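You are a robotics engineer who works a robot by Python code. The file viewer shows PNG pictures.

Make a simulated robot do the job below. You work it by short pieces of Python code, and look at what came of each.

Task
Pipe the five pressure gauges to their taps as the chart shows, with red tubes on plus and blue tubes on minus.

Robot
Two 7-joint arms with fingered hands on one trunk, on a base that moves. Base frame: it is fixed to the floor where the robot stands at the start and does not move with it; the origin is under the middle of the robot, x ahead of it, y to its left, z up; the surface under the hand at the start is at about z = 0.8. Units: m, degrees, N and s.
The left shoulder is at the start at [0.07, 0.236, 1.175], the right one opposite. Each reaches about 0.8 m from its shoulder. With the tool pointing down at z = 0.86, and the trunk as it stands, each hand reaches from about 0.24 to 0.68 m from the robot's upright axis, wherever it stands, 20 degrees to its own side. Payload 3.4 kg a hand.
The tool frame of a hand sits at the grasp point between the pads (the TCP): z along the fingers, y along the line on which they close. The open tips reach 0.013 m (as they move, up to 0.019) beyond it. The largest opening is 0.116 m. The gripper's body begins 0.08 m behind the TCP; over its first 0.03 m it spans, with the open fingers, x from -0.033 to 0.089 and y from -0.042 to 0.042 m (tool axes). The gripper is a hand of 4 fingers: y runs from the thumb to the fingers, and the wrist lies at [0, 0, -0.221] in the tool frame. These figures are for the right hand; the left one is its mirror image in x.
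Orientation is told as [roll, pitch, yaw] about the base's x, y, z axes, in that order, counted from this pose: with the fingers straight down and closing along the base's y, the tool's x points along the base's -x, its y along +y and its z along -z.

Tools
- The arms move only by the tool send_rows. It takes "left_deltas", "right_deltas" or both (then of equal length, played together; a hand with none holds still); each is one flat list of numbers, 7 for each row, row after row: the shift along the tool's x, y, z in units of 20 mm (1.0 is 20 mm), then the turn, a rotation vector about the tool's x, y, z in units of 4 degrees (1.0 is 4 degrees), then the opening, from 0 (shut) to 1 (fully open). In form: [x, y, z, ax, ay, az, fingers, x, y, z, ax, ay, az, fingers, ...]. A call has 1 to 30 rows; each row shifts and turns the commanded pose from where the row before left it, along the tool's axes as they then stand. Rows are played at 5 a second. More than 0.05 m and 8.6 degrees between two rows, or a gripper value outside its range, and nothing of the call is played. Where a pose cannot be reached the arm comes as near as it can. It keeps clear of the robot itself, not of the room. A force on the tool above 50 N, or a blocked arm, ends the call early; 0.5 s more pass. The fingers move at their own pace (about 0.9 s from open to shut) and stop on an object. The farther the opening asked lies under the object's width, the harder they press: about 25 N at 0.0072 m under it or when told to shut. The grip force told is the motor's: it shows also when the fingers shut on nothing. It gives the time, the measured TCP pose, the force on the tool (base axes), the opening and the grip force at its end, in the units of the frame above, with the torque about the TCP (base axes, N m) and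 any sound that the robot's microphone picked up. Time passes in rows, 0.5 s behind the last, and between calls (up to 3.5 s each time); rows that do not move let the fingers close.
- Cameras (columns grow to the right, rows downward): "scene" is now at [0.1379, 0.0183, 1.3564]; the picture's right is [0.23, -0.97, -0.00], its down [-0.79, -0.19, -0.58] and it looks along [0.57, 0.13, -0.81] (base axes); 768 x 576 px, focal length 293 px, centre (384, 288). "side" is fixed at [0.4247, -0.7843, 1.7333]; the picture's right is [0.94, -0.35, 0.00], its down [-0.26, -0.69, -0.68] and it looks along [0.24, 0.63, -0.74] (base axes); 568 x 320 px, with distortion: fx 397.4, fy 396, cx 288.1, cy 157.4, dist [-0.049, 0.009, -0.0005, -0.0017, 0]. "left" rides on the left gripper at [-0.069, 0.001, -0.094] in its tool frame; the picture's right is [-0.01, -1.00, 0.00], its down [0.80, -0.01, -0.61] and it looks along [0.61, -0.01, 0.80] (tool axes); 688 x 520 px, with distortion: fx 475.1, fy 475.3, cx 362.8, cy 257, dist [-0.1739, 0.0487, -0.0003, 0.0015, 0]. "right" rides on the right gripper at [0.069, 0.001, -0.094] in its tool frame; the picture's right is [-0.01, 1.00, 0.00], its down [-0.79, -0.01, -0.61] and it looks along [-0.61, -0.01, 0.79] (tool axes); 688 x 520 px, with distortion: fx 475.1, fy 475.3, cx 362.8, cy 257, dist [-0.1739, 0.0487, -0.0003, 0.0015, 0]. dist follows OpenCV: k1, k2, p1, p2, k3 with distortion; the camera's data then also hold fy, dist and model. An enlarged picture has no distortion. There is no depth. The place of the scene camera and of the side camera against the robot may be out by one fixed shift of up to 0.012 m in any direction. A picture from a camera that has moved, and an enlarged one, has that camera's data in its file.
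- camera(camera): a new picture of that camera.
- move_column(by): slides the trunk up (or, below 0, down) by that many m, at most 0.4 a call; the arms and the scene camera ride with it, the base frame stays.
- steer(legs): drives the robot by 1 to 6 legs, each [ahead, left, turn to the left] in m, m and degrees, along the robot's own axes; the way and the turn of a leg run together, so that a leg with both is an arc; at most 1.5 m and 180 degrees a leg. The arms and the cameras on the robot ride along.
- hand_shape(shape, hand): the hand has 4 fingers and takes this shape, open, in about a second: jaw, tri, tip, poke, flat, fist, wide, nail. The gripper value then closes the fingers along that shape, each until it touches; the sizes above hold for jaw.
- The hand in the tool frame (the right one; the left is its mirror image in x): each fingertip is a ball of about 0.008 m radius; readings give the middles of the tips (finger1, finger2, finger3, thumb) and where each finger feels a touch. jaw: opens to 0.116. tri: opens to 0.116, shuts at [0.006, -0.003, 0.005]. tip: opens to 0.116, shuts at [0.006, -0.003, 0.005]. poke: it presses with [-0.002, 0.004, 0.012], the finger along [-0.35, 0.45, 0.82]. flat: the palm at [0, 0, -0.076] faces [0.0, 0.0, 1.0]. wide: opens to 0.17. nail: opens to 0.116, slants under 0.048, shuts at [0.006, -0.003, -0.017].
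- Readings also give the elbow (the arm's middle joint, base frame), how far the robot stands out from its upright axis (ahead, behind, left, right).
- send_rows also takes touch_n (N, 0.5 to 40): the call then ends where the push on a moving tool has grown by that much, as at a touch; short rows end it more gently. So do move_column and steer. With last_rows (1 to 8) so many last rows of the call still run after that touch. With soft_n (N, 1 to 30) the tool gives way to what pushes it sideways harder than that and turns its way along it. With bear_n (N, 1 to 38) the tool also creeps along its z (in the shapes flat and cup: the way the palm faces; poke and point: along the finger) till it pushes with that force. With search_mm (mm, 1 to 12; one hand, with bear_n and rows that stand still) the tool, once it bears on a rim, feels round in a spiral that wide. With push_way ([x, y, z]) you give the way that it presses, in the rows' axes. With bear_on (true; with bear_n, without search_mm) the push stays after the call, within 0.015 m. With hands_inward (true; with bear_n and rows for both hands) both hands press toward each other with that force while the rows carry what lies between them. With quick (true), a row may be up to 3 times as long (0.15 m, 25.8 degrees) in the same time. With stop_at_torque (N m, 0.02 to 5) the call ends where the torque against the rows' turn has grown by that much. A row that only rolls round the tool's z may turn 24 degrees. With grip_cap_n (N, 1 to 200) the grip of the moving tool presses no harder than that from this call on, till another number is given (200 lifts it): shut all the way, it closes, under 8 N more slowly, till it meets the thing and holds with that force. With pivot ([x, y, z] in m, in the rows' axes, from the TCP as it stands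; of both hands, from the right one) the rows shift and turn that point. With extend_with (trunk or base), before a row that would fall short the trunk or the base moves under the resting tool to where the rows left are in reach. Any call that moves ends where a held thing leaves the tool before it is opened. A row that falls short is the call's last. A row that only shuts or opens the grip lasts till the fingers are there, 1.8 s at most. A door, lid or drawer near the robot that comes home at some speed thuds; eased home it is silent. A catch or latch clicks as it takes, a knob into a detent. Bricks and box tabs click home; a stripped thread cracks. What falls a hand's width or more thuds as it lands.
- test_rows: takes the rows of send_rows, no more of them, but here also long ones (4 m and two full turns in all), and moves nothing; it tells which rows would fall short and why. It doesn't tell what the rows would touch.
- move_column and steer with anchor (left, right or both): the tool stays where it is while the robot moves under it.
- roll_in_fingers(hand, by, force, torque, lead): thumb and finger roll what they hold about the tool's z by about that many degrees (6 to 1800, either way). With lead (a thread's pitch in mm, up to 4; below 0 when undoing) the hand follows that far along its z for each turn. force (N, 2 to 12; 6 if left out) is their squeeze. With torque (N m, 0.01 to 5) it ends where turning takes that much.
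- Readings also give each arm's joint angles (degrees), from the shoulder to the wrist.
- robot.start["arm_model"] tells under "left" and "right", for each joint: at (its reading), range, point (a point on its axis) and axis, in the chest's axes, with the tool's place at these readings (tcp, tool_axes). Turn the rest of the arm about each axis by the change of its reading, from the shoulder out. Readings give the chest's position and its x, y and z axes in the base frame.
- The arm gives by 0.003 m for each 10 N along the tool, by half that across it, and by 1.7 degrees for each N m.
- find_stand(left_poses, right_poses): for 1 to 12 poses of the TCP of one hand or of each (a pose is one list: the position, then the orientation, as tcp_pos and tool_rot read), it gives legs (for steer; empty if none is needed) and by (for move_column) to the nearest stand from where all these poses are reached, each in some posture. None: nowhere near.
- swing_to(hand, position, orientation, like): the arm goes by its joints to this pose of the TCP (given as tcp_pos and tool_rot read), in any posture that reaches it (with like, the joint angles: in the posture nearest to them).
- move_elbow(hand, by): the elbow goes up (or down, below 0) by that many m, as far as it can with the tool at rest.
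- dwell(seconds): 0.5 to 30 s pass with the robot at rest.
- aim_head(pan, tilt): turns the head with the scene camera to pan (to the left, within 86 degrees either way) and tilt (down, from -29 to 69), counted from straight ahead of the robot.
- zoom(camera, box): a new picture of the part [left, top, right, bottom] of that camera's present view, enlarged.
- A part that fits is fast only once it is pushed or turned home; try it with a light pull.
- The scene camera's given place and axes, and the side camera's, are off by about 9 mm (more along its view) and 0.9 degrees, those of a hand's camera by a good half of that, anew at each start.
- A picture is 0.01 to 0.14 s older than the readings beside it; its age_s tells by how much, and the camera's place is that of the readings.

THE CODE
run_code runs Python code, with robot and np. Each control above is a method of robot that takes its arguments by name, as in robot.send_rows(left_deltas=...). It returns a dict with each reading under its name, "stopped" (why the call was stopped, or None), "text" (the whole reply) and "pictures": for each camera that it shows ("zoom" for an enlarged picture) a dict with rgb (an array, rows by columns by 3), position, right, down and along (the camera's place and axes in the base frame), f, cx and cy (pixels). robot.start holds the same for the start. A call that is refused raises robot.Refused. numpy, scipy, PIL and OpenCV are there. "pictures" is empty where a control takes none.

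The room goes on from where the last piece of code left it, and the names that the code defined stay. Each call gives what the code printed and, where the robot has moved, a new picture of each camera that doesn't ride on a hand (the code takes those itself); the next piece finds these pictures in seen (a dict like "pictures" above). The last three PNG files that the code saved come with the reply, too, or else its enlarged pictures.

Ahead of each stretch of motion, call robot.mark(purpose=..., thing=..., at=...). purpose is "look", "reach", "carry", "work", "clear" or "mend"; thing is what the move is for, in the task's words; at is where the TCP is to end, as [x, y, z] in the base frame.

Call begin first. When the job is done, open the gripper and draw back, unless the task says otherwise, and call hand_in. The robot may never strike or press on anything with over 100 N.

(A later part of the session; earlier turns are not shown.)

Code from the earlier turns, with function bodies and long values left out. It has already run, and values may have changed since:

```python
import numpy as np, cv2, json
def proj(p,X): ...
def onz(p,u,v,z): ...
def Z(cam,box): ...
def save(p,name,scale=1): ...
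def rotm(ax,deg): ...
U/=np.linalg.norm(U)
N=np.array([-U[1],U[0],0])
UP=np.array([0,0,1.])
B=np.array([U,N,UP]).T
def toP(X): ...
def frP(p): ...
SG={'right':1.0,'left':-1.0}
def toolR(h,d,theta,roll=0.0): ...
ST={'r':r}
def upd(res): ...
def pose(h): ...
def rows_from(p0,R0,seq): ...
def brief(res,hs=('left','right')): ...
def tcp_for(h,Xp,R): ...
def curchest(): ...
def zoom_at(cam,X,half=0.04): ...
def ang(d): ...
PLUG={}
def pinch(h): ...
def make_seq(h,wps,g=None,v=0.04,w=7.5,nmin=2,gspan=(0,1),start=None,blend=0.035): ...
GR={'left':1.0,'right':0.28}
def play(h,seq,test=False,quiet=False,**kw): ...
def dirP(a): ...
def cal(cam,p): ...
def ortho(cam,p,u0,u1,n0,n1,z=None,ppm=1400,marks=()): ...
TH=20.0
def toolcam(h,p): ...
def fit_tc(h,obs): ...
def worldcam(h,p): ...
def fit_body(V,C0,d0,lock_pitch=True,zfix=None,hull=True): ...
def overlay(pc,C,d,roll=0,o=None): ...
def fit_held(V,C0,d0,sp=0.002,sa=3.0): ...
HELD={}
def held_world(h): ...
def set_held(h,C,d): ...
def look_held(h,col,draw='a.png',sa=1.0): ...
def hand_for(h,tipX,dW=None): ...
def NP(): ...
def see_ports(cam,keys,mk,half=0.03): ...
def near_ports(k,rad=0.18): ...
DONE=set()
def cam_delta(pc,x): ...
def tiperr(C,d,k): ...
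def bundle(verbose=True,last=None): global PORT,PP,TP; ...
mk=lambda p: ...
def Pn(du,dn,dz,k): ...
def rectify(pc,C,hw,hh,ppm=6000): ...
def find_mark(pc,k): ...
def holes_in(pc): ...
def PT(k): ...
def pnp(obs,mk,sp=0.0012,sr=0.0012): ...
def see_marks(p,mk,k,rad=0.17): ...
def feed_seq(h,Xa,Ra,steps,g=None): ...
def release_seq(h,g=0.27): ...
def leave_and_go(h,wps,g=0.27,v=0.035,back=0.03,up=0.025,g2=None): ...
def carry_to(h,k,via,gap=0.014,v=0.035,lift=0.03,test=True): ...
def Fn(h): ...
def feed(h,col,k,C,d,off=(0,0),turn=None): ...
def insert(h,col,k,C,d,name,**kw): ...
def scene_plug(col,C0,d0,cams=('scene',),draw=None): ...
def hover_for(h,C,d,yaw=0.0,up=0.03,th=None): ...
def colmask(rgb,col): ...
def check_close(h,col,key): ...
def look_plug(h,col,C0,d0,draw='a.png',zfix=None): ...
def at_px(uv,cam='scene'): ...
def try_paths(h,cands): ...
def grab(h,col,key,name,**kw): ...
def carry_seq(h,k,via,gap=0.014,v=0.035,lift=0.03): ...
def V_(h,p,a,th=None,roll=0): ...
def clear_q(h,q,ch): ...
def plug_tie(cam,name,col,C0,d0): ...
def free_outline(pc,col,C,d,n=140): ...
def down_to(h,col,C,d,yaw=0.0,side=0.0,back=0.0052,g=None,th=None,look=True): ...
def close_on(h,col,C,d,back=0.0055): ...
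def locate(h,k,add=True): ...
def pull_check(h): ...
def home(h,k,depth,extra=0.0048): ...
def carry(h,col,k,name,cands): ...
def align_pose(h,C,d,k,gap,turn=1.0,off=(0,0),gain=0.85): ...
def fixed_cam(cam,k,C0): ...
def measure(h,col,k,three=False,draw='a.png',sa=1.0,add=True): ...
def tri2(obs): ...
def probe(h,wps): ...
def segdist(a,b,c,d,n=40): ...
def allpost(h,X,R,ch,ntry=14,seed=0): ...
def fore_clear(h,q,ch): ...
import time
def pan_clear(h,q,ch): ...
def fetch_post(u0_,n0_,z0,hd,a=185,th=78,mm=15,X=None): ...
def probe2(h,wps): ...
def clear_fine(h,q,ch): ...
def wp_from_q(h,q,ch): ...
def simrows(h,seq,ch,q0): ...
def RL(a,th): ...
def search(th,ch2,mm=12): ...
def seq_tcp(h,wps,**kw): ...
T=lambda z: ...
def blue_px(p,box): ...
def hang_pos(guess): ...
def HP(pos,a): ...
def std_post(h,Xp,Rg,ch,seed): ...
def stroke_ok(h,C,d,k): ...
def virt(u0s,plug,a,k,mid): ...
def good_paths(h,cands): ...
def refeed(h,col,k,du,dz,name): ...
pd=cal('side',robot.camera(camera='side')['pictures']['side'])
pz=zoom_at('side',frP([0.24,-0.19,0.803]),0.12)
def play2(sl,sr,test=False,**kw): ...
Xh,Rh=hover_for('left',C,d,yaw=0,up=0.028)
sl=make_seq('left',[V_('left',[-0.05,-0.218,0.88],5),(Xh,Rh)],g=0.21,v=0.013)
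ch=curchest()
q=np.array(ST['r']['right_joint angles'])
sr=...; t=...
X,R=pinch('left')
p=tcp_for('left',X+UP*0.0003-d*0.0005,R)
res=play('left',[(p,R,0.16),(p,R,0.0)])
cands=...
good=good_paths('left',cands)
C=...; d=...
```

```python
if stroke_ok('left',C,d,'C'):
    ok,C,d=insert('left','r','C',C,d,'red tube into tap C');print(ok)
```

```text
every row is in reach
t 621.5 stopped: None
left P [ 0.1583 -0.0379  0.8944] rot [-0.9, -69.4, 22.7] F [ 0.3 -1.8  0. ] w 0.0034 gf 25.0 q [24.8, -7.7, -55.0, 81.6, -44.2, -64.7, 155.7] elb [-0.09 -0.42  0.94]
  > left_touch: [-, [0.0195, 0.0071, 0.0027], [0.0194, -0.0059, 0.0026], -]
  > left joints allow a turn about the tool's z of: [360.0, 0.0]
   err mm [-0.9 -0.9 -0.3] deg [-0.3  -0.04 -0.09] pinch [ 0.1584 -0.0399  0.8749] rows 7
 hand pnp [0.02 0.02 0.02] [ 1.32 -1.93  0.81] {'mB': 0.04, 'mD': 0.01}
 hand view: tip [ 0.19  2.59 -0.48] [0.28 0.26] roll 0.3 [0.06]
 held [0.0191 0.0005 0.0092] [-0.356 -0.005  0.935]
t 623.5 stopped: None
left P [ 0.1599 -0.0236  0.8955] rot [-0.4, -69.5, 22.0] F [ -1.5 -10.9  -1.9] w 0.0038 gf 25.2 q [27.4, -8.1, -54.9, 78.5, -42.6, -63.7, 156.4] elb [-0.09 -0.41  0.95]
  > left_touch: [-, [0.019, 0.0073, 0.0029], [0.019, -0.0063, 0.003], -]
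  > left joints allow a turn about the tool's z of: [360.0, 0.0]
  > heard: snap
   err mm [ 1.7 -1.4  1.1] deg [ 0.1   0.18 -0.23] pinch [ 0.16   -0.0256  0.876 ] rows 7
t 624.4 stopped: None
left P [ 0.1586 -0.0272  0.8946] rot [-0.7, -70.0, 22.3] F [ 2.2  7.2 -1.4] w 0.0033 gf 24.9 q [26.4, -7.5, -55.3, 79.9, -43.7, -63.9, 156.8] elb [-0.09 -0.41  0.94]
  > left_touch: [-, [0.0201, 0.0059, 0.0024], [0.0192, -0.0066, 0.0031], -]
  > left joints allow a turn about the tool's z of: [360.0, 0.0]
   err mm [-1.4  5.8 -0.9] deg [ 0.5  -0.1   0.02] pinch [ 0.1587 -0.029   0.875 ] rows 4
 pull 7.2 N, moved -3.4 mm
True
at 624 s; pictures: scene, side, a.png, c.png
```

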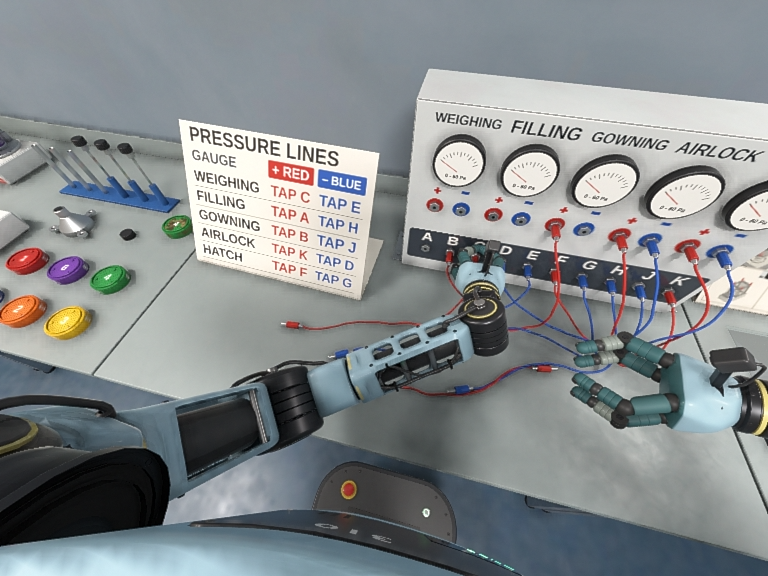

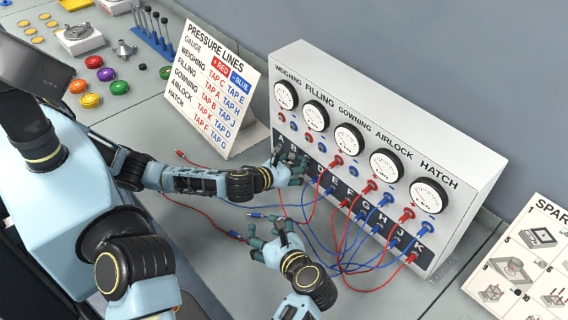

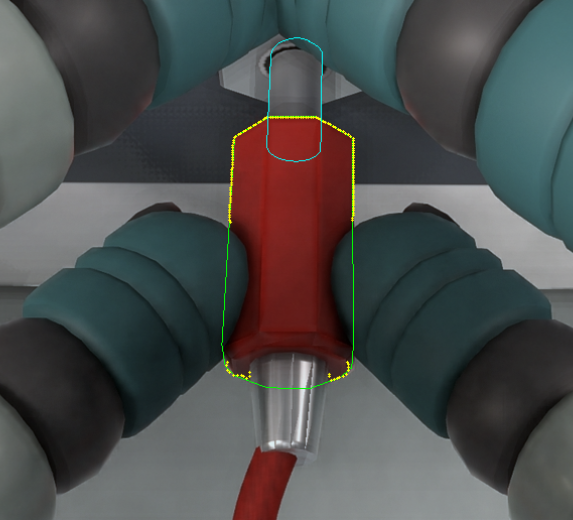

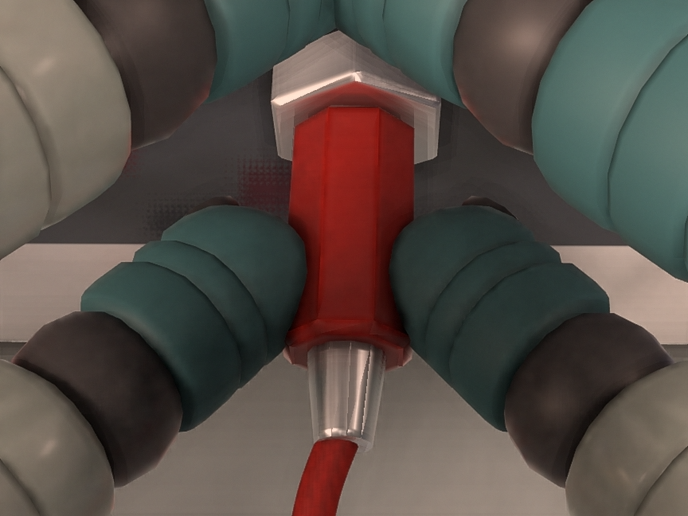

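```python
import inspect
DONE.add('C')
print(DONE)
```

```text
{'F', 'J', 'E', 'H-', 'C', 'H+', 'K', 'H', 'G+', 'G', 'B', 'A-', 'A+', 'D'}
at 624 s; pictures: none, as the robot has not moved
```

```python
print(TH,GR,{k:(toP(v[0]).round(3),round(ang(v[1]))) for k,v in PLUG.items()})
```

```text
20.0 {'left': np.float64(0.0), 'right': np.float64(0.27)} {'r1R': (array([ 0.491, -0.059,  0.806]), -1), 'b1R': (array([ 0.548, -0.104,  0.807]), 0), 'r2R': (array([ 0.457, -0.148,  0.803]), -2), 'r5R': (array([ 0.53 , -0.349,  0.806]), -13), 'b4R': (array([ 0.213, -0.277,  0.803]), -3), 'b3R': (array([ 0.287, -0.301,  0.807]), 33), 'r1L': (array([ 0.038, -0.05 ,  0.807]), 150), 'b1L': (array([ 0.094, -0.11 ,  0.806]), 161), 'r2L': (array([ 0.181, -0.174,  0.806]), 169), 'b2R': (array([ 0.074, -0.176,  0.805]), 0), 'b5': (array([-0.048,  0.176,  0.805]), -4), 'b5R': (array([ 0.227, -0.17 ,  0.806]), 24), 'b2L': (array([ 0.103, -0.193,  0.805]), -173), 'r5L': (array([ 0.127, -0.321,  0.805]), -158), 'b3L': (array([ 0.16 , -0.195,  0.806]), -136), 'r3R': (array([-0.018, -0.212,  0.806]), 1)}
at 624 s; pictures: none, as the robot has not moved
```

```python
ps=robot.camera(camera='scene')['pictures']['scene'];save(ps,'a.png',1.6)
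pz=Z('scene',[200,130,700,505])
save(ortho('scene',pz,-0.3,0.6,-0.43,0.02,ppm=1500),'b.png')
pd=robot.camera(camera='side')['pictures']['side'];save(pd,'c.png',2.4)
for h in ('left','right'): print(h,toP(pinch(h)[0]).round(3),ST['r'][h+'_joint angles'])
```

```text
left [ 0.159 -0.029  0.875] [26.4, -7.5, -55.3, 79.9, -43.7, -63.9, 156.8]
right [ 0.3   -0.271  0.951] [-40.7, 56.4, 30.7, 128.0, 122.7, -65.3, 16.6]
at 624 s; pictures: a.png, b.png, c.png
```

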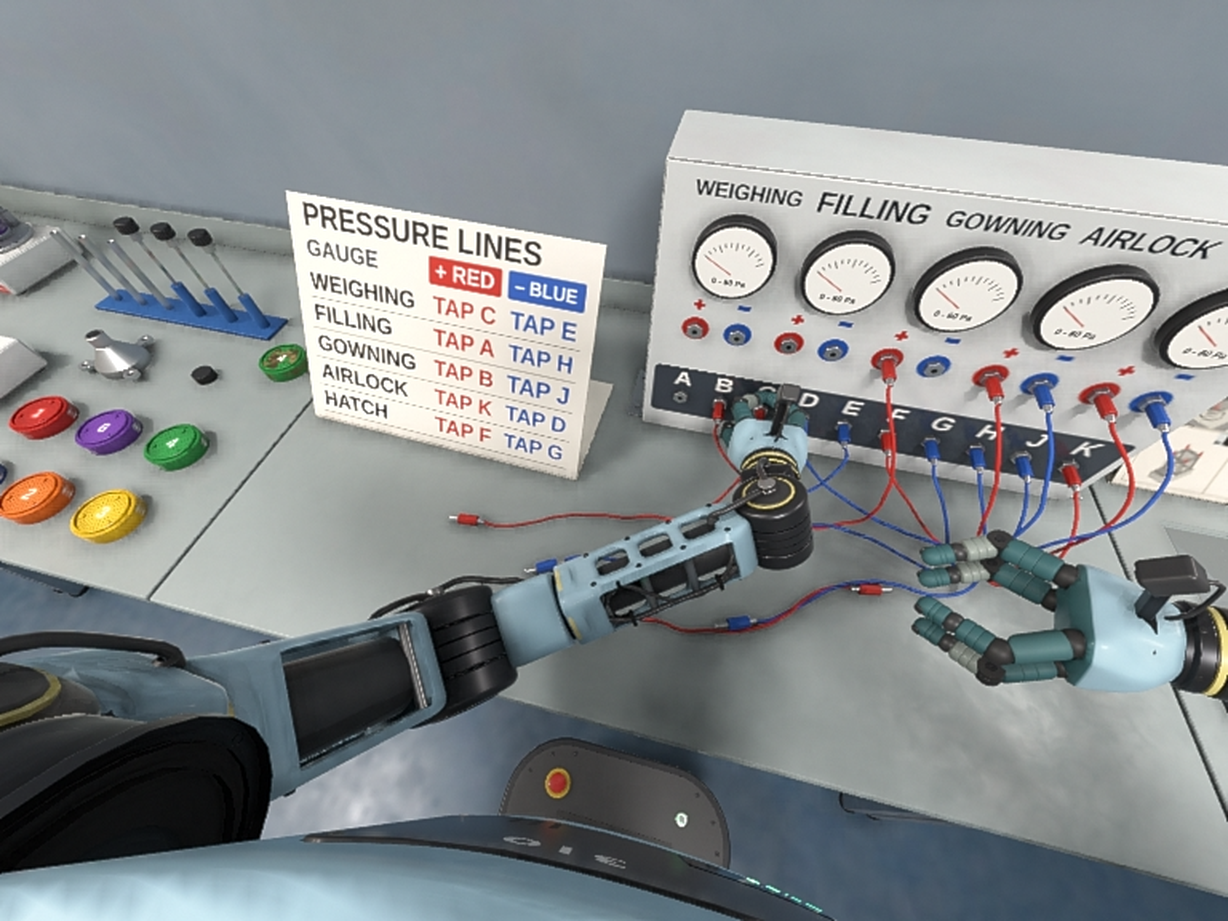

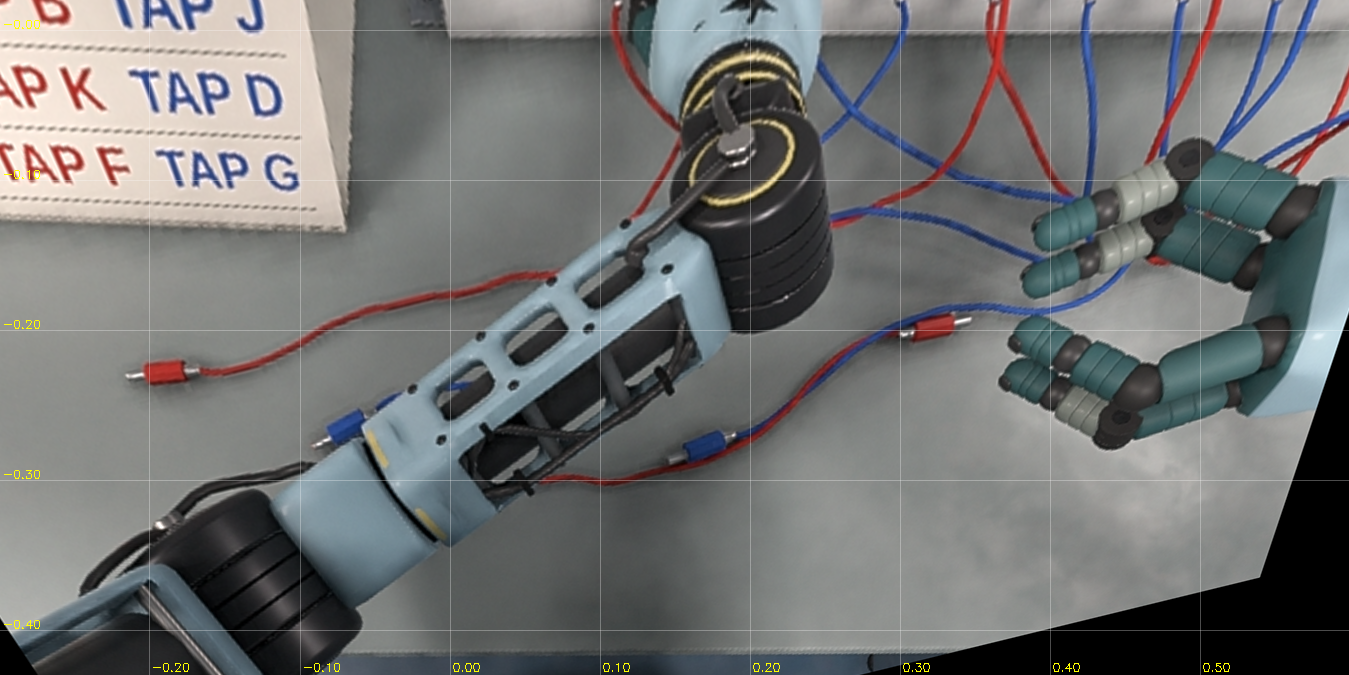

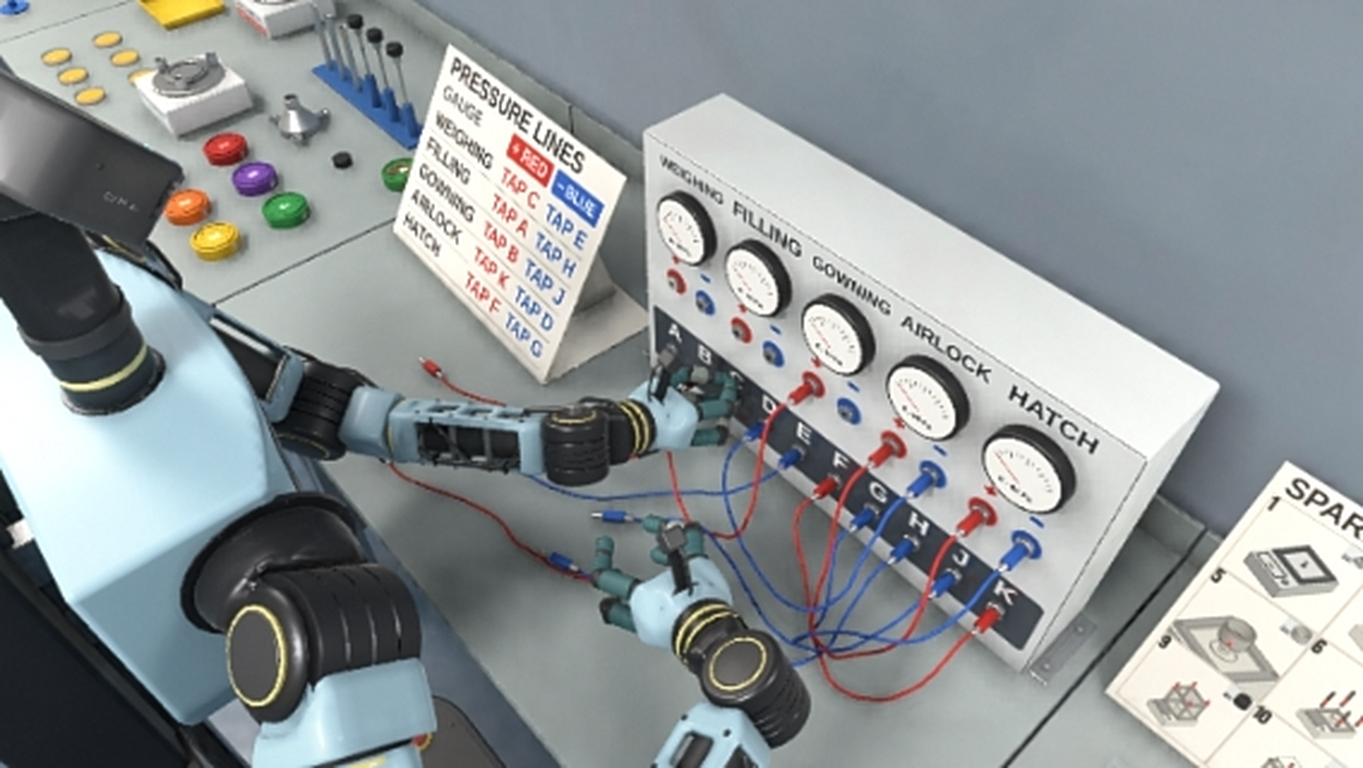

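```python
C,d=scene_plug('blue' if False else 'b',*PLUG['b3L'],cams=('side',),draw='a.png') if False else (None,None)
pr=robot.camera(camera='right')['pictures']['right'];save(pr,'b.png',1.5)
pz=zoom_at('side',frP([0.2,-0.17,0.806]),0.13);save(pz,'c.png',1.0)
```

```text
at 624 s; pictures: b.png, c.png
```

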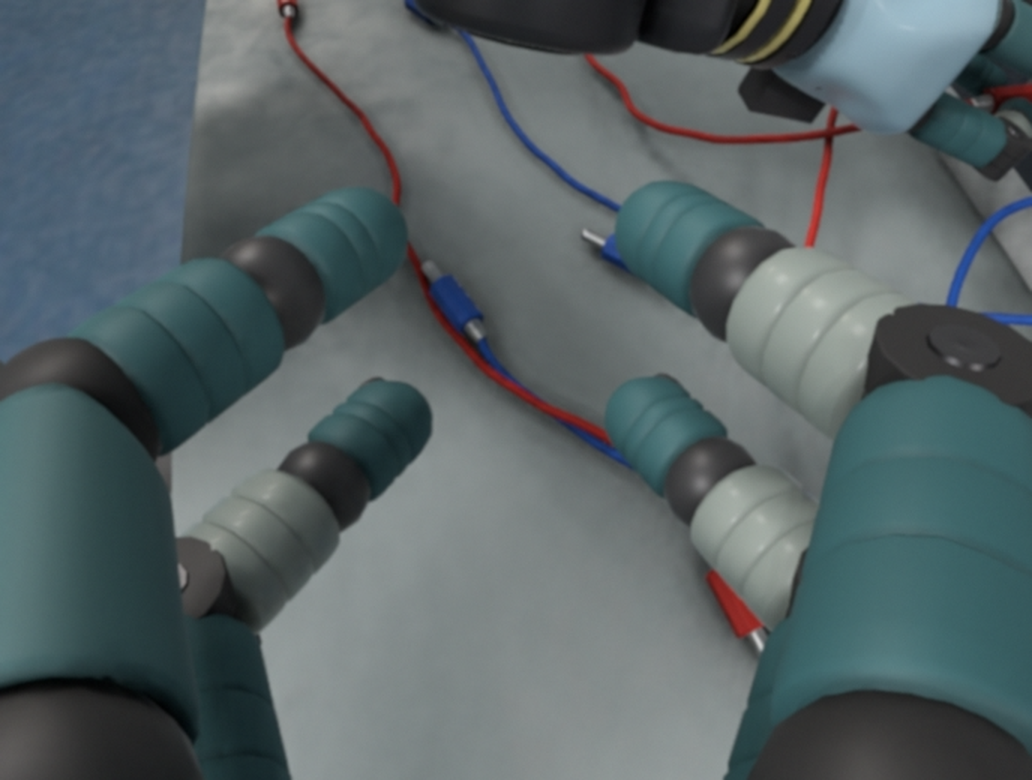

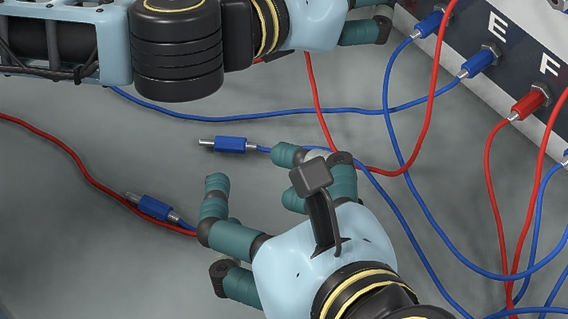

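```python
C,d=scene_plug('blue',*PLUG['b3L'],cams=('side',),draw='a.png')
```

```text
 seen [ 0.16   -0.1946  0.8064] -136.5 rms 0.26
at 624 s; pictures: a.png
```

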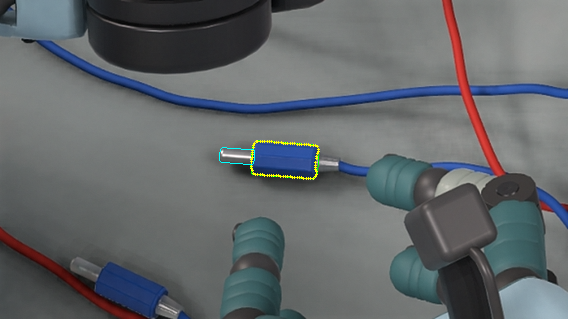

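```python
PLUG['b3L']=(C,d)
Xh,Rh=hover_for('right',C,d,-24,up=.025)
sl=leave_and_go('left',[V_('left',[0.09,-0.13,0.945],70,27),V_('left',[-0.17,-0.26,0.985],20,22)],g=0.25,back=0.03,up=0.02,v=0.04)
print(len(sl),play('left',sl,test=True).split('\n')[0])
ch=curchest();print(simrows('left',sl,ch,np.array(ST['r']['left_joint angles']))[-1].round(0))
p,R=pose('right')
s1=make_seq('right',[V_('right',[0.20,-0.205,0.88],190,22),(Xh,Rh)],g=0.25,v=0.035)
sr=[(p,R,GR['right'])]*(len(sl)-len(s1)+2)+s1
print(len(s1),len(sr),play2(sl,sr,test=True))
print(simrows('right',s1,ch,np.array(ST['r']['right_joint angles']))[-1].round(0))
for i in range(len(sr)):
    a=sl[min(i,len(sl)-1)];b=sr[i]
    print(i,toP(a[0]).round(3),toP(a[0]-a[1][:,2]*0.221).round(3),'|',toP(b[0]).round(3),toP(b[0]-b[1][:,2]*0.221).round(3))
```

```text
16 left hand would fall short: row 11, 12, 13, 14, 15, 16 (row 11: joint 4 at its end (1 is at the shoulder); short by 0.02 m and 3.0 degrees; another posture of the arm reaches the last pose; with extend_with the robot looks for a place from which the rows are in reach)
[ 30. 113. -60. 126.   2.  47. 153.]
7 18 left hand would fall short: row 11, 12, 13, 14, 15, 16 (row 11: joint 4 at its end (1 is at the shoulder); short by 0.02 m and 3.0 degrees; another posture of the arm reaches the last pose; with extend_with the robot looks for a place from which the rows are in reach)
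[ 31.  34. -41.  75. 115. -84.  -5.]
0 [ 0.159 -0.028  0.895] [ 0.159 -0.235  0.97 ] | [ 0.297 -0.271  0.97 ] [ 0.495 -0.312  1.06 ]
1 [ 0.159 -0.028  0.895] [ 0.159 -0.236  0.97 ] | [ 0.297 -0.271  0.97 ] [ 0.495 -0.312  1.06 ]
2 [ 0.159 -0.03   0.896] [ 0.159 -0.238  0.971] | [ 0.297 -0.271  0.97 ] [ 0.495 -0.312  1.06 ]
3 [ 0.159 -0.046  0.906] [ 0.159 -0.253  0.981] | [ 0.297 -0.271  0.97 ] [ 0.495 -0.312  1.06 ]
4 [ 0.147 -0.071  0.924] [ 0.136 -0.277  1.004] | [ 0.297 -0.271  0.97 ] [ 0.495 -0.312  1.06 ]
5 [ 0.125 -0.093  0.94 ] [ 0.091 -0.293  1.028] | [ 0.297 -0.271  0.97 ] [ 0.495 -0.312  1.06 ]
6 [ 0.104 -0.114  0.955] [ 0.048 -0.305  1.051] | [ 0.297 -0.271  0.97 ] [ 0.495 -0.312  1.06 ]
7 [ 0.077 -0.133  0.966] [ 0.001 -0.315  1.066] | [ 0.297 -0.271  0.97 ] [ 0.495 -0.312  1.06 ]
8 [ 0.045 -0.15   0.972] [-0.052 -0.323  1.069] | [ 0.297 -0.271  0.97 ] [ 0.495 -0.312  1.06 ]
9 [ 0.012 -0.167  0.977] [-0.104 -0.329  1.072] | [ 0.297 -0.271  0.97 ] [ 0.495 -0.312  1.06 ]
10 [-0.02  -0.184  0.982] [-0.154 -0.333  1.075] | [ 0.297 -0.271  0.97 ] [ 0.495 -0.312  1.06 ]
11 [-0.053 -0.2    0.987] [-0.203 -0.335  1.077] | [ 0.285 -0.263  0.962] [ 0.485 -0.296  1.05 ]
12 [-0.086 -0.217  0.992] [-0.251 -0.335  1.08 ] | [ 0.261 -0.247  0.945] [ 0.464 -0.262  1.032]
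13 [-0.118 -0.234  0.997] [-0.296 -0.334  1.083] | [ 0.238 -0.232  0.928] [ 0.441 -0.227  1.013]
14 [-0.151 -0.251  1.002] [-0.339 -0.331  1.086] | [ 0.214 -0.216  0.911] [ 0.417 -0.193  0.995]
15 [-0.168 -0.259  1.004] [-0.36  -0.329  1.087] | [ 0.193 -0.203  0.89 ] [ 0.394 -0.162  0.972]
16 [-0.168 -0.259  1.004] [-0.36  -0.329  1.087] | [ 0.174 -0.193  0.865] [ 0.372 -0.133  0.943]
17 [-0.168 -0.259  1.004] [-0.36  -0.329  1.087] | [ 0.166 -0.188  0.852] [ 0.361 -0.119  0.928]
at 624 s; pictures: scene, side
```

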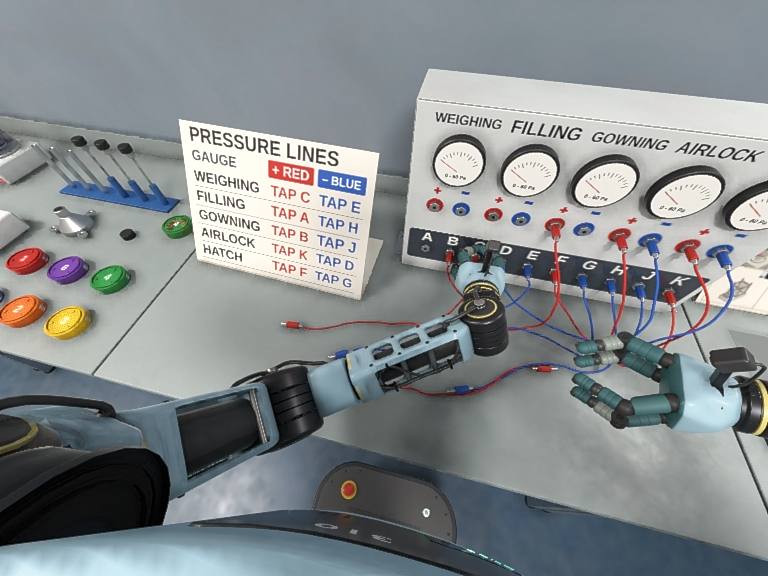

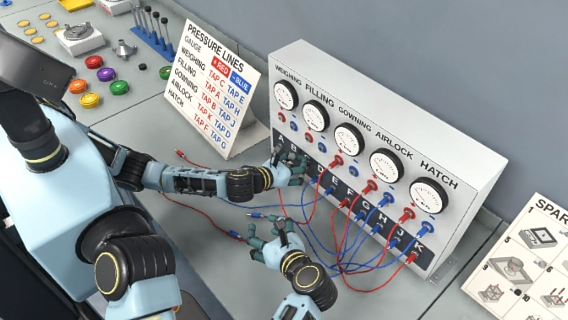

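```python
sl=leave_and_go('left',[V_('left',[0.08,-0.125,0.94],55,25),V_('left',[-0.14,-0.225,0.975],14,22)],g=0.25,back=0.03,up=0.02,v=0.04)
print(len(sl),play('left',sl,test=True).split('\n')[0])
print(simrows('left',sl,ch,np.array(ST['r']['left_joint angles']))[-1].round(0))
sr=[(p,R,GR['right'])]*(len(sl)-len(s1)+1)+s1
print(len(s1),len(sr),play2(sl,sr,test=True))
for i in range(len(sr)):
    a=sl[min(i,len(sl)-1)];b=sr[i]
    print(i,toP(a[0]).round(3),toP(a[0]-a[1][:,2]*0.221).round(3),'|',toP(b[0]).round(3),toP(b[0]-b[1][:,2]*0.221).round(3))
```

```text
16 every row is in reach
[ 25.  99. -48. 119. 167. -48. -13.]
7 17 every row is in reach
0 [ 0.159 -0.028  0.895] [ 0.159 -0.235  0.97 ] | [ 0.297 -0.271  0.97 ] [ 0.495 -0.312  1.06 ]
1 [ 0.159 -0.028  0.895] [ 0.159 -0.236  0.97 ] | [ 0.297 -0.271  0.97 ] [ 0.495 -0.312  1.06 ]
2 [ 0.159 -0.03   0.896] [ 0.159 -0.238  0.971] | [ 0.297 -0.271  0.97 ] [ 0.495 -0.312  1.06 ]
3 [ 0.159 -0.046  0.906] [ 0.159 -0.254  0.982] | [ 0.297 -0.271  0.97 ] [ 0.495 -0.312  1.06 ]
4 [ 0.15  -0.068  0.921] [ 0.135 -0.274  0.998] | [ 0.297 -0.271  0.97 ] [ 0.495 -0.312  1.06 ]
5 [ 0.134 -0.08   0.93 ] [ 0.094 -0.282  1.011] | [ 0.297 -0.271  0.97 ] [ 0.495 -0.312  1.06 ]
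6 [ 0.118 -0.093  0.939] [ 0.053 -0.287  1.024] | [ 0.297 -0.271  0.97 ] [ 0.495 -0.312  1.06 ]
7 [ 0.102 -0.106  0.948] [ 0.014 -0.288  1.037] | [ 0.297 -0.271  0.97 ] [ 0.495 -0.312  1.06 ]
8 [ 0.086 -0.119  0.957] [-0.024 -0.287  1.049] | [ 0.297 -0.271  0.97 ] [ 0.495 -0.312  1.06 ]
9 [ 0.056 -0.134  0.963] [-0.073 -0.288  1.056] | [ 0.297 -0.271  0.97 ] [ 0.495 -0.312  1.06 ]
10 [ 0.021 -0.151  0.969] [-0.125 -0.289  1.06 ] | [ 0.285 -0.263  0.962] [ 0.485 -0.296  1.05 ]
11 [-0.014 -0.167  0.975] [-0.176 -0.288  1.064] | [ 0.261 -0.247  0.945] [ 0.464 -0.262  1.032]
12 [-0.049 -0.183  0.98 ] [-0.225 -0.286  1.067] | [ 0.238 -0.232  0.928] [ 0.441 -0.227  1.013]
13 [-0.085 -0.2    0.986] [-0.271 -0.282  1.071] | [ 0.214 -0.216  0.911] [ 0.417 -0.193  0.995]
14 [-0.12  -0.216  0.992] [-0.315 -0.277  1.075] | [ 0.193 -0.203  0.89 ] [ 0.394 -0.162  0.972]
15 [-0.138 -0.224  0.994] [-0.336 -0.274  1.077] | [ 0.174 -0.193  0.865] [ 0.372 -0.133  0.943]
16 [-0.138 -0.224  0.994] [-0.336 -0.274  1.077] | [ 0.166 -0.188  0.852] [ 0.361 -0.119  0.928]
at 624 s; pictures: scene, side
```

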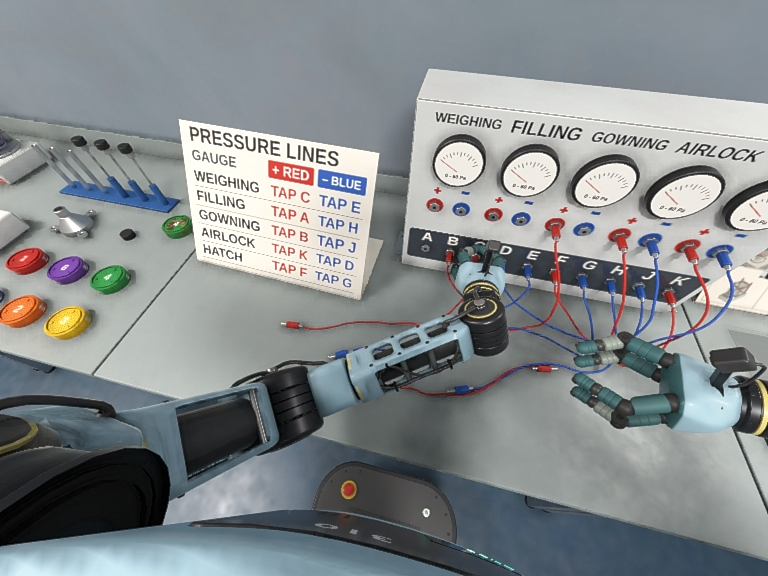

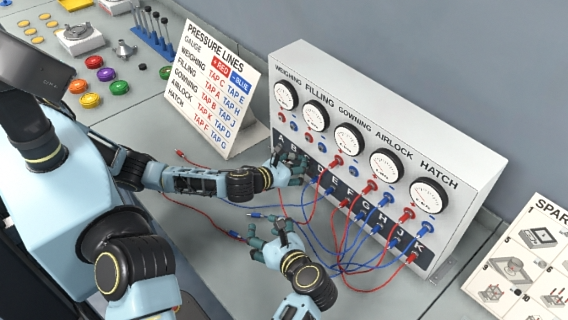

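```python
Xh,Rh=hover_for('right',C,d,-26,up=.025)
s1=make_seq('right',[V_('right',[0.20,-0.205,0.88],189,22),(Xh,Rh)],g=0.25,v=0.035)
sr=[(p,R,GR['right'])]*(len(sl)-len(s1)+1)+s1
t=play2(sl,sr,test=True);print(t)
if t.startswith('every'):
    robot.mark(purpose='reach',thing='free plug of the blue tube from tap J',at=sr[-1][0].tolist())
    res=play2(sl,sr);time.sleep(1.2)
    C,d=look_plug('right','b',C,d,draw='a.png');PLUG['b3L']=(C,d)
    save(robot.camera(camera='right')['pictures']['right'],'b.png',1.3)
    for h in ('left','right'): print(h,ST['r'][h+'_joint angles'])
```

```text
every row is in reach
t 630.6 stopped: None
left P [-0.1376 -0.227   0.9973] rot [-1.2, -67.8, -53.3] F [0.1 0.1 0.9] w 0.0286 gf 0.1 q [36.3, 98.8, -58.1, 120.1, 164.7, -47.9, -9.9] elb [-0.42 -0.55  1.2 ]
right P [ 0.1653 -0.1901  0.8522] rot [-0.3, 70.0, -51.0] F [-0.1 -0.8  0.1] w 0.0293 gf 0.1 q [26.7, 33.6, -35.8, 78.5, 112.1, -84.5, -2.6] elb [ 0.46 -0.42  0.97]
  > left joints allow a turn about the tool's z of: [160.0, -180.0]
  > right joints allow a turn about the tool's z of: [180.0, -170.0]
left err [-0.  -2.6  2.8] pinch [-0.1401 -0.2278  0.9778]
right err [-0.3 -1.8  0.2] pinch [ 0.167  -0.1896  0.8326]
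plug [ 0.1592 -0.195   0.8046] ang -137.7 roll -4.3 res [0.03]
left [36.3, 98.8, -58.1, 120.1, 164.7, -47.9, -9.9]
right [26.7, 33.6, -35.8, 78.5, 112.1, -84.5, -2.6]
at 631 s; pictures: scene, side, a.png, b.png
```

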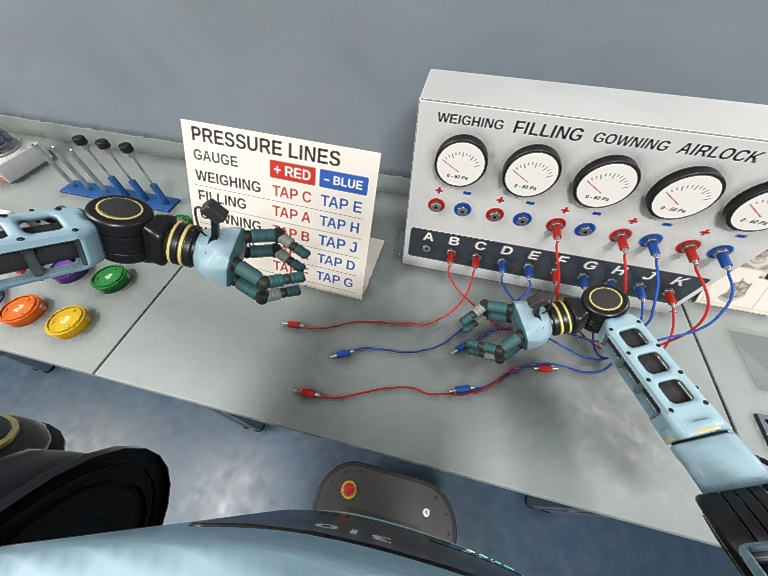

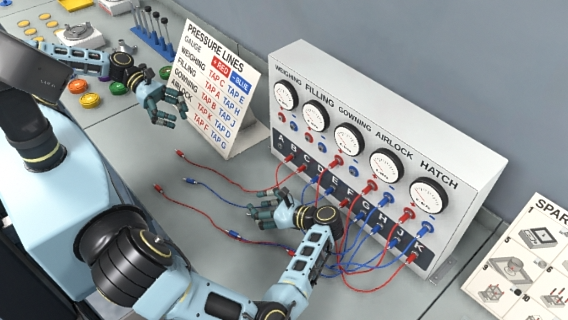

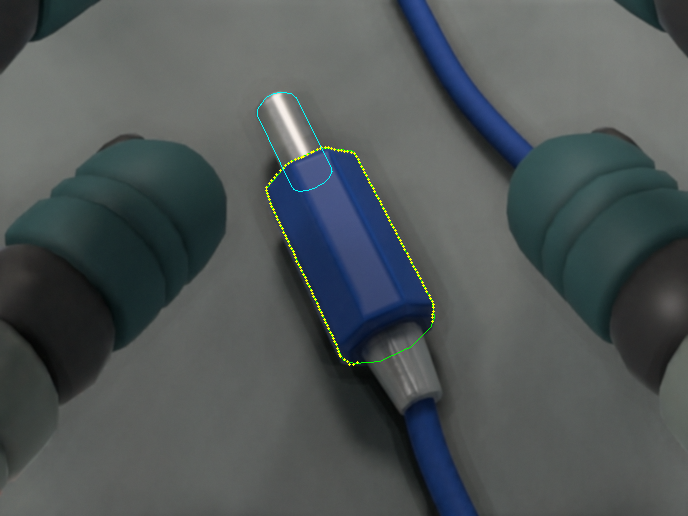

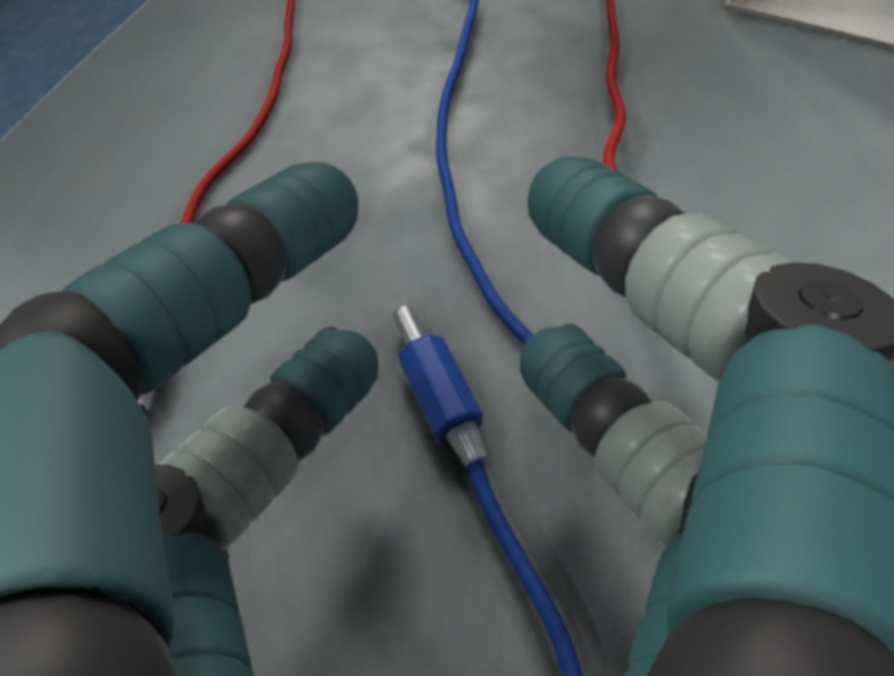

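```python
def hortho(h,u0,u1,n0,n1,z=0.803,ppm=7000,marks=(),p=None):
    p=p or robot.camera(camera=h)['pictures'][h];pc=worldcam(h,p);W=int((u1-u0)*ppm);H=int((n1-n0)*ppm)
    uu,nn=np.meshgrid(u0+np.arange(W)/ppm,n1-np.arange(H)/ppm);X=np.array([frP([0,0,z])])+uu.reshape(-1,1)*U+nn.reshape(-1,1)*N
    uv=proj(pc,X).reshape(H,W,2).astype(np.float32);im=cv2.remap(np.ascontiguousarray(pc['rgb']),uv[...,0],uv[...,1],cv2.INTER_CUBIC)
    for (X,rad,c) in marks:
        q=toP(X);cv2.circle(im,(int((q[0]-u0)*ppm),int((n1-q[1])*ppm)),max(1,int(rad*ppm)),c,1)
    return im
def landing(h,C,d,yaw,side,g,back=0.0052,c=(0,255,0)):
    Rg=toolR(h,rotm(UP,yaw)@d,TH);Xt=C-d*back+np.cross(UP,d)*side;y=Rg[:,1];w=g*0.116/2+0.008
    return [(Xt+y*w,0.008,c),(Xt-y*w,0.008,c),(Xt,0.0006,c)]
pz=zoom_at('right',C,0.06)
save(hortho('right',0.10,0.23,-0.25,-0.14,marks=landing('right',C,d,-24,-0.002,0.21)+landing('right',C,d,-24,-0.004,0.25,c=(255,255,0)),p=pz),'a.png')
```

```text
at 631 s; pictures: a.png
```

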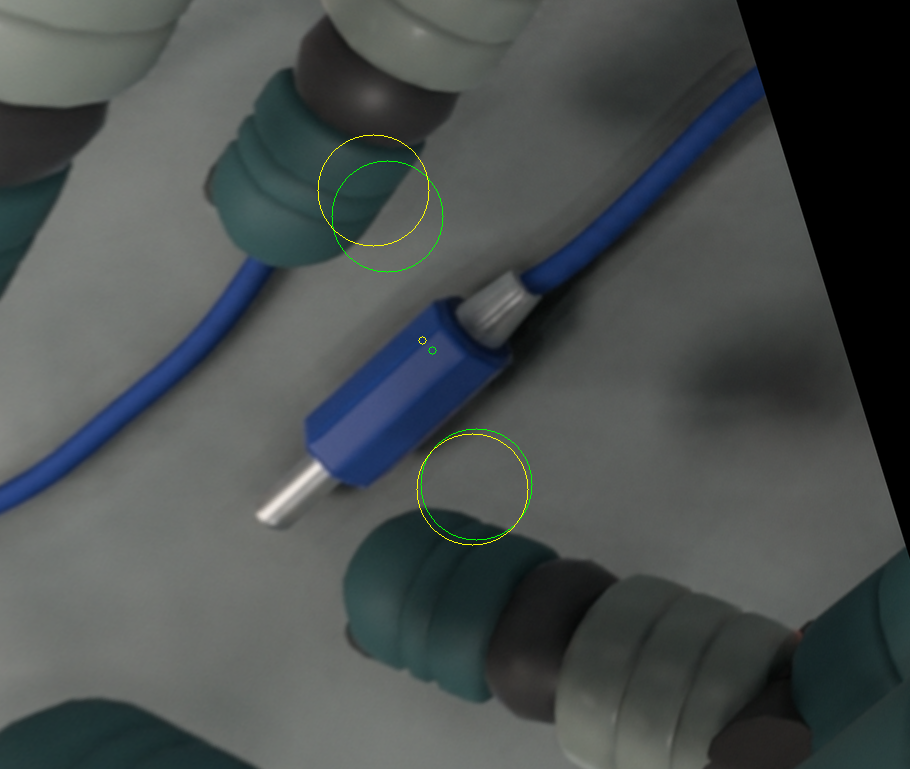

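```python
ok=grab('right','b','b3L','free plug of the blue tube from tap J',yaw=-24,side=-0.002,g=0.215,back=0.0048);print(ok)
```

```text
plug [ 0.1592 -0.195   0.8046] ang -137.7 roll -4.3 res [0.03]
t 633.2 stopped: stopped in row 9 (right hand): the force on the tool changed by as much as was asked; the commanded pose now lies on the row's line, as far along as the tool got
right P [ 0.1592 -0.1895  0.8263] rot [-0.2, 69.9, -51.0] F [0.8 0.9 2.3] w 0.0252 gf 0.1 q [26.6, 30.9, -36.9, 73.5, 110.5, -84.2, -6.5] elb [ 0.45 -0.41  0.97]
  > right_touch: [-, [-0.0234, 0.0219, 0.0125], [-0.0238, -0.022, 0.0124], -]
  > right joints allow a turn about the tool's z of: [190.0, -160.0]
  > stopped in row 9 (right hand): the force on the tool changed by as much as was asked; the commanded pose now lies on the row's line, as far along as the tool got
   err mm [-0.6  1.3  5.2] deg [-0.03 -0.12 -0.52] pinch [ 0.1609 -0.189   0.8067] rows 11
plug [ 0.1578 -0.1858  0.8051] ang -141.6 roll -7.2 res [0.05]
 plug centre from pinch: along 0.4 side -4.5 up -1.6
NOT CLOSED
False
at 633 s; pictures: scene, side, a.png, b.png
```

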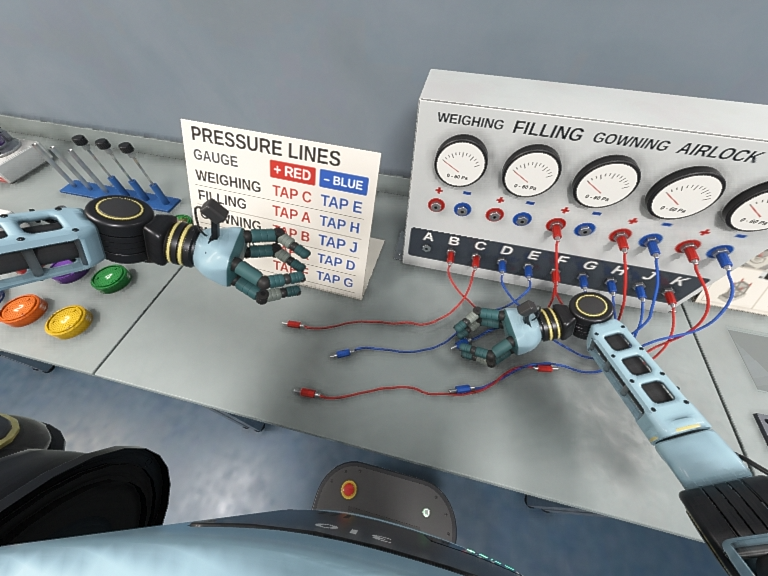

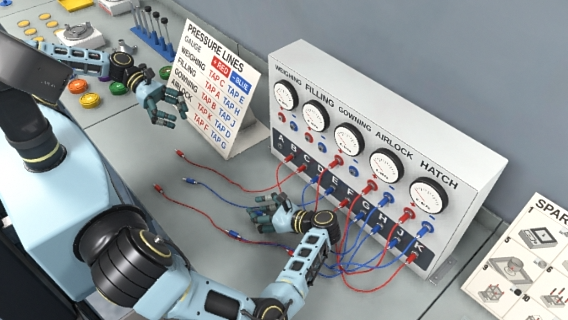

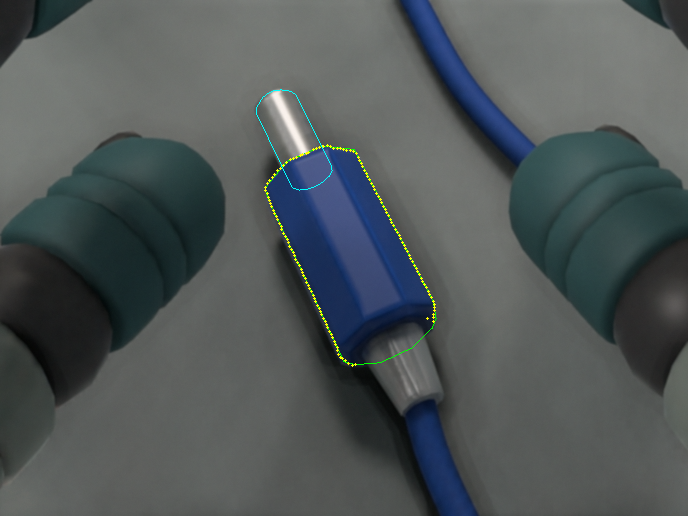

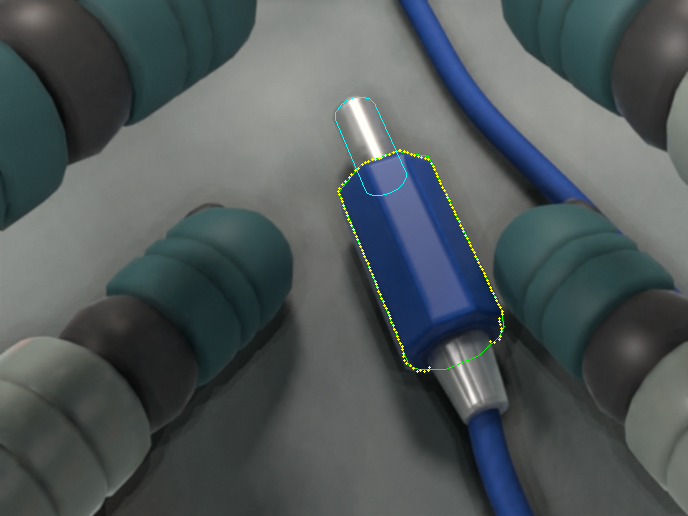

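```python
C,d=PLUG['b3L'];X,R=pinch('right');h='right'
Xt=C-d*0.0046+np.cross(UP,d)*(-0.0012);Xt[2]=X[2]+0.0001
print(((Xt-X)@B*1000).round(1))
pp=tcp_for(h,Xt,R)
res=play(h,[(pp,R,0.215),(pp,R,0.16),(pp,R,0.0)]);print(res[h+'_fingertips'])
HELD[h]=(np.array([-0.0168*SG[h],0.0003,0.0085]),(rotm(UP,-10)@d)@R);time.sleep(1.0);look_held(h,'b',draw='c.png',sa=0.3)
```

```text
[-0.3  7.   0.1]
t 639.4 stopped: None
right P [ 0.1594 -0.1831  0.8263] rot [-0.2, 69.9, -51.0] F [ 0.9 -0.5 -0.4] w 0.0131 gf 24.3 q [28.0, 29.9, -37.0, 71.1, 110.3, -84.9, -7.0] elb [ 0.44 -0.4   0.97]
  > right_touch: [-, [-0.0186, 0.0068, 0.0032], [-0.0182, -0.0065, 0.0044], -]
  > right joints allow a turn about the tool's z of: [190.0, -160.0]
   err mm [ 0.5 -0.6 -0.1] deg [0. 0. 0.] pinch [ 0.1612 -0.1826  0.8067] rows 3
[[0.0194, 0.0013, -0.001], [-0.0187, 0.0112, 0.0031], [-0.0188, -0.011, 0.0028], [0.0184, -0.0084, 0.0009]]
held tool [-0.0199  0.0005  0.0058] [ 0.342 -0.106  0.934] world [ 0.1607 -0.1822  0.8057] ang -156.1 pitch 0.0 roll -1.8 [0.03]
at 640 s; pictures: scene, side, c.png
```

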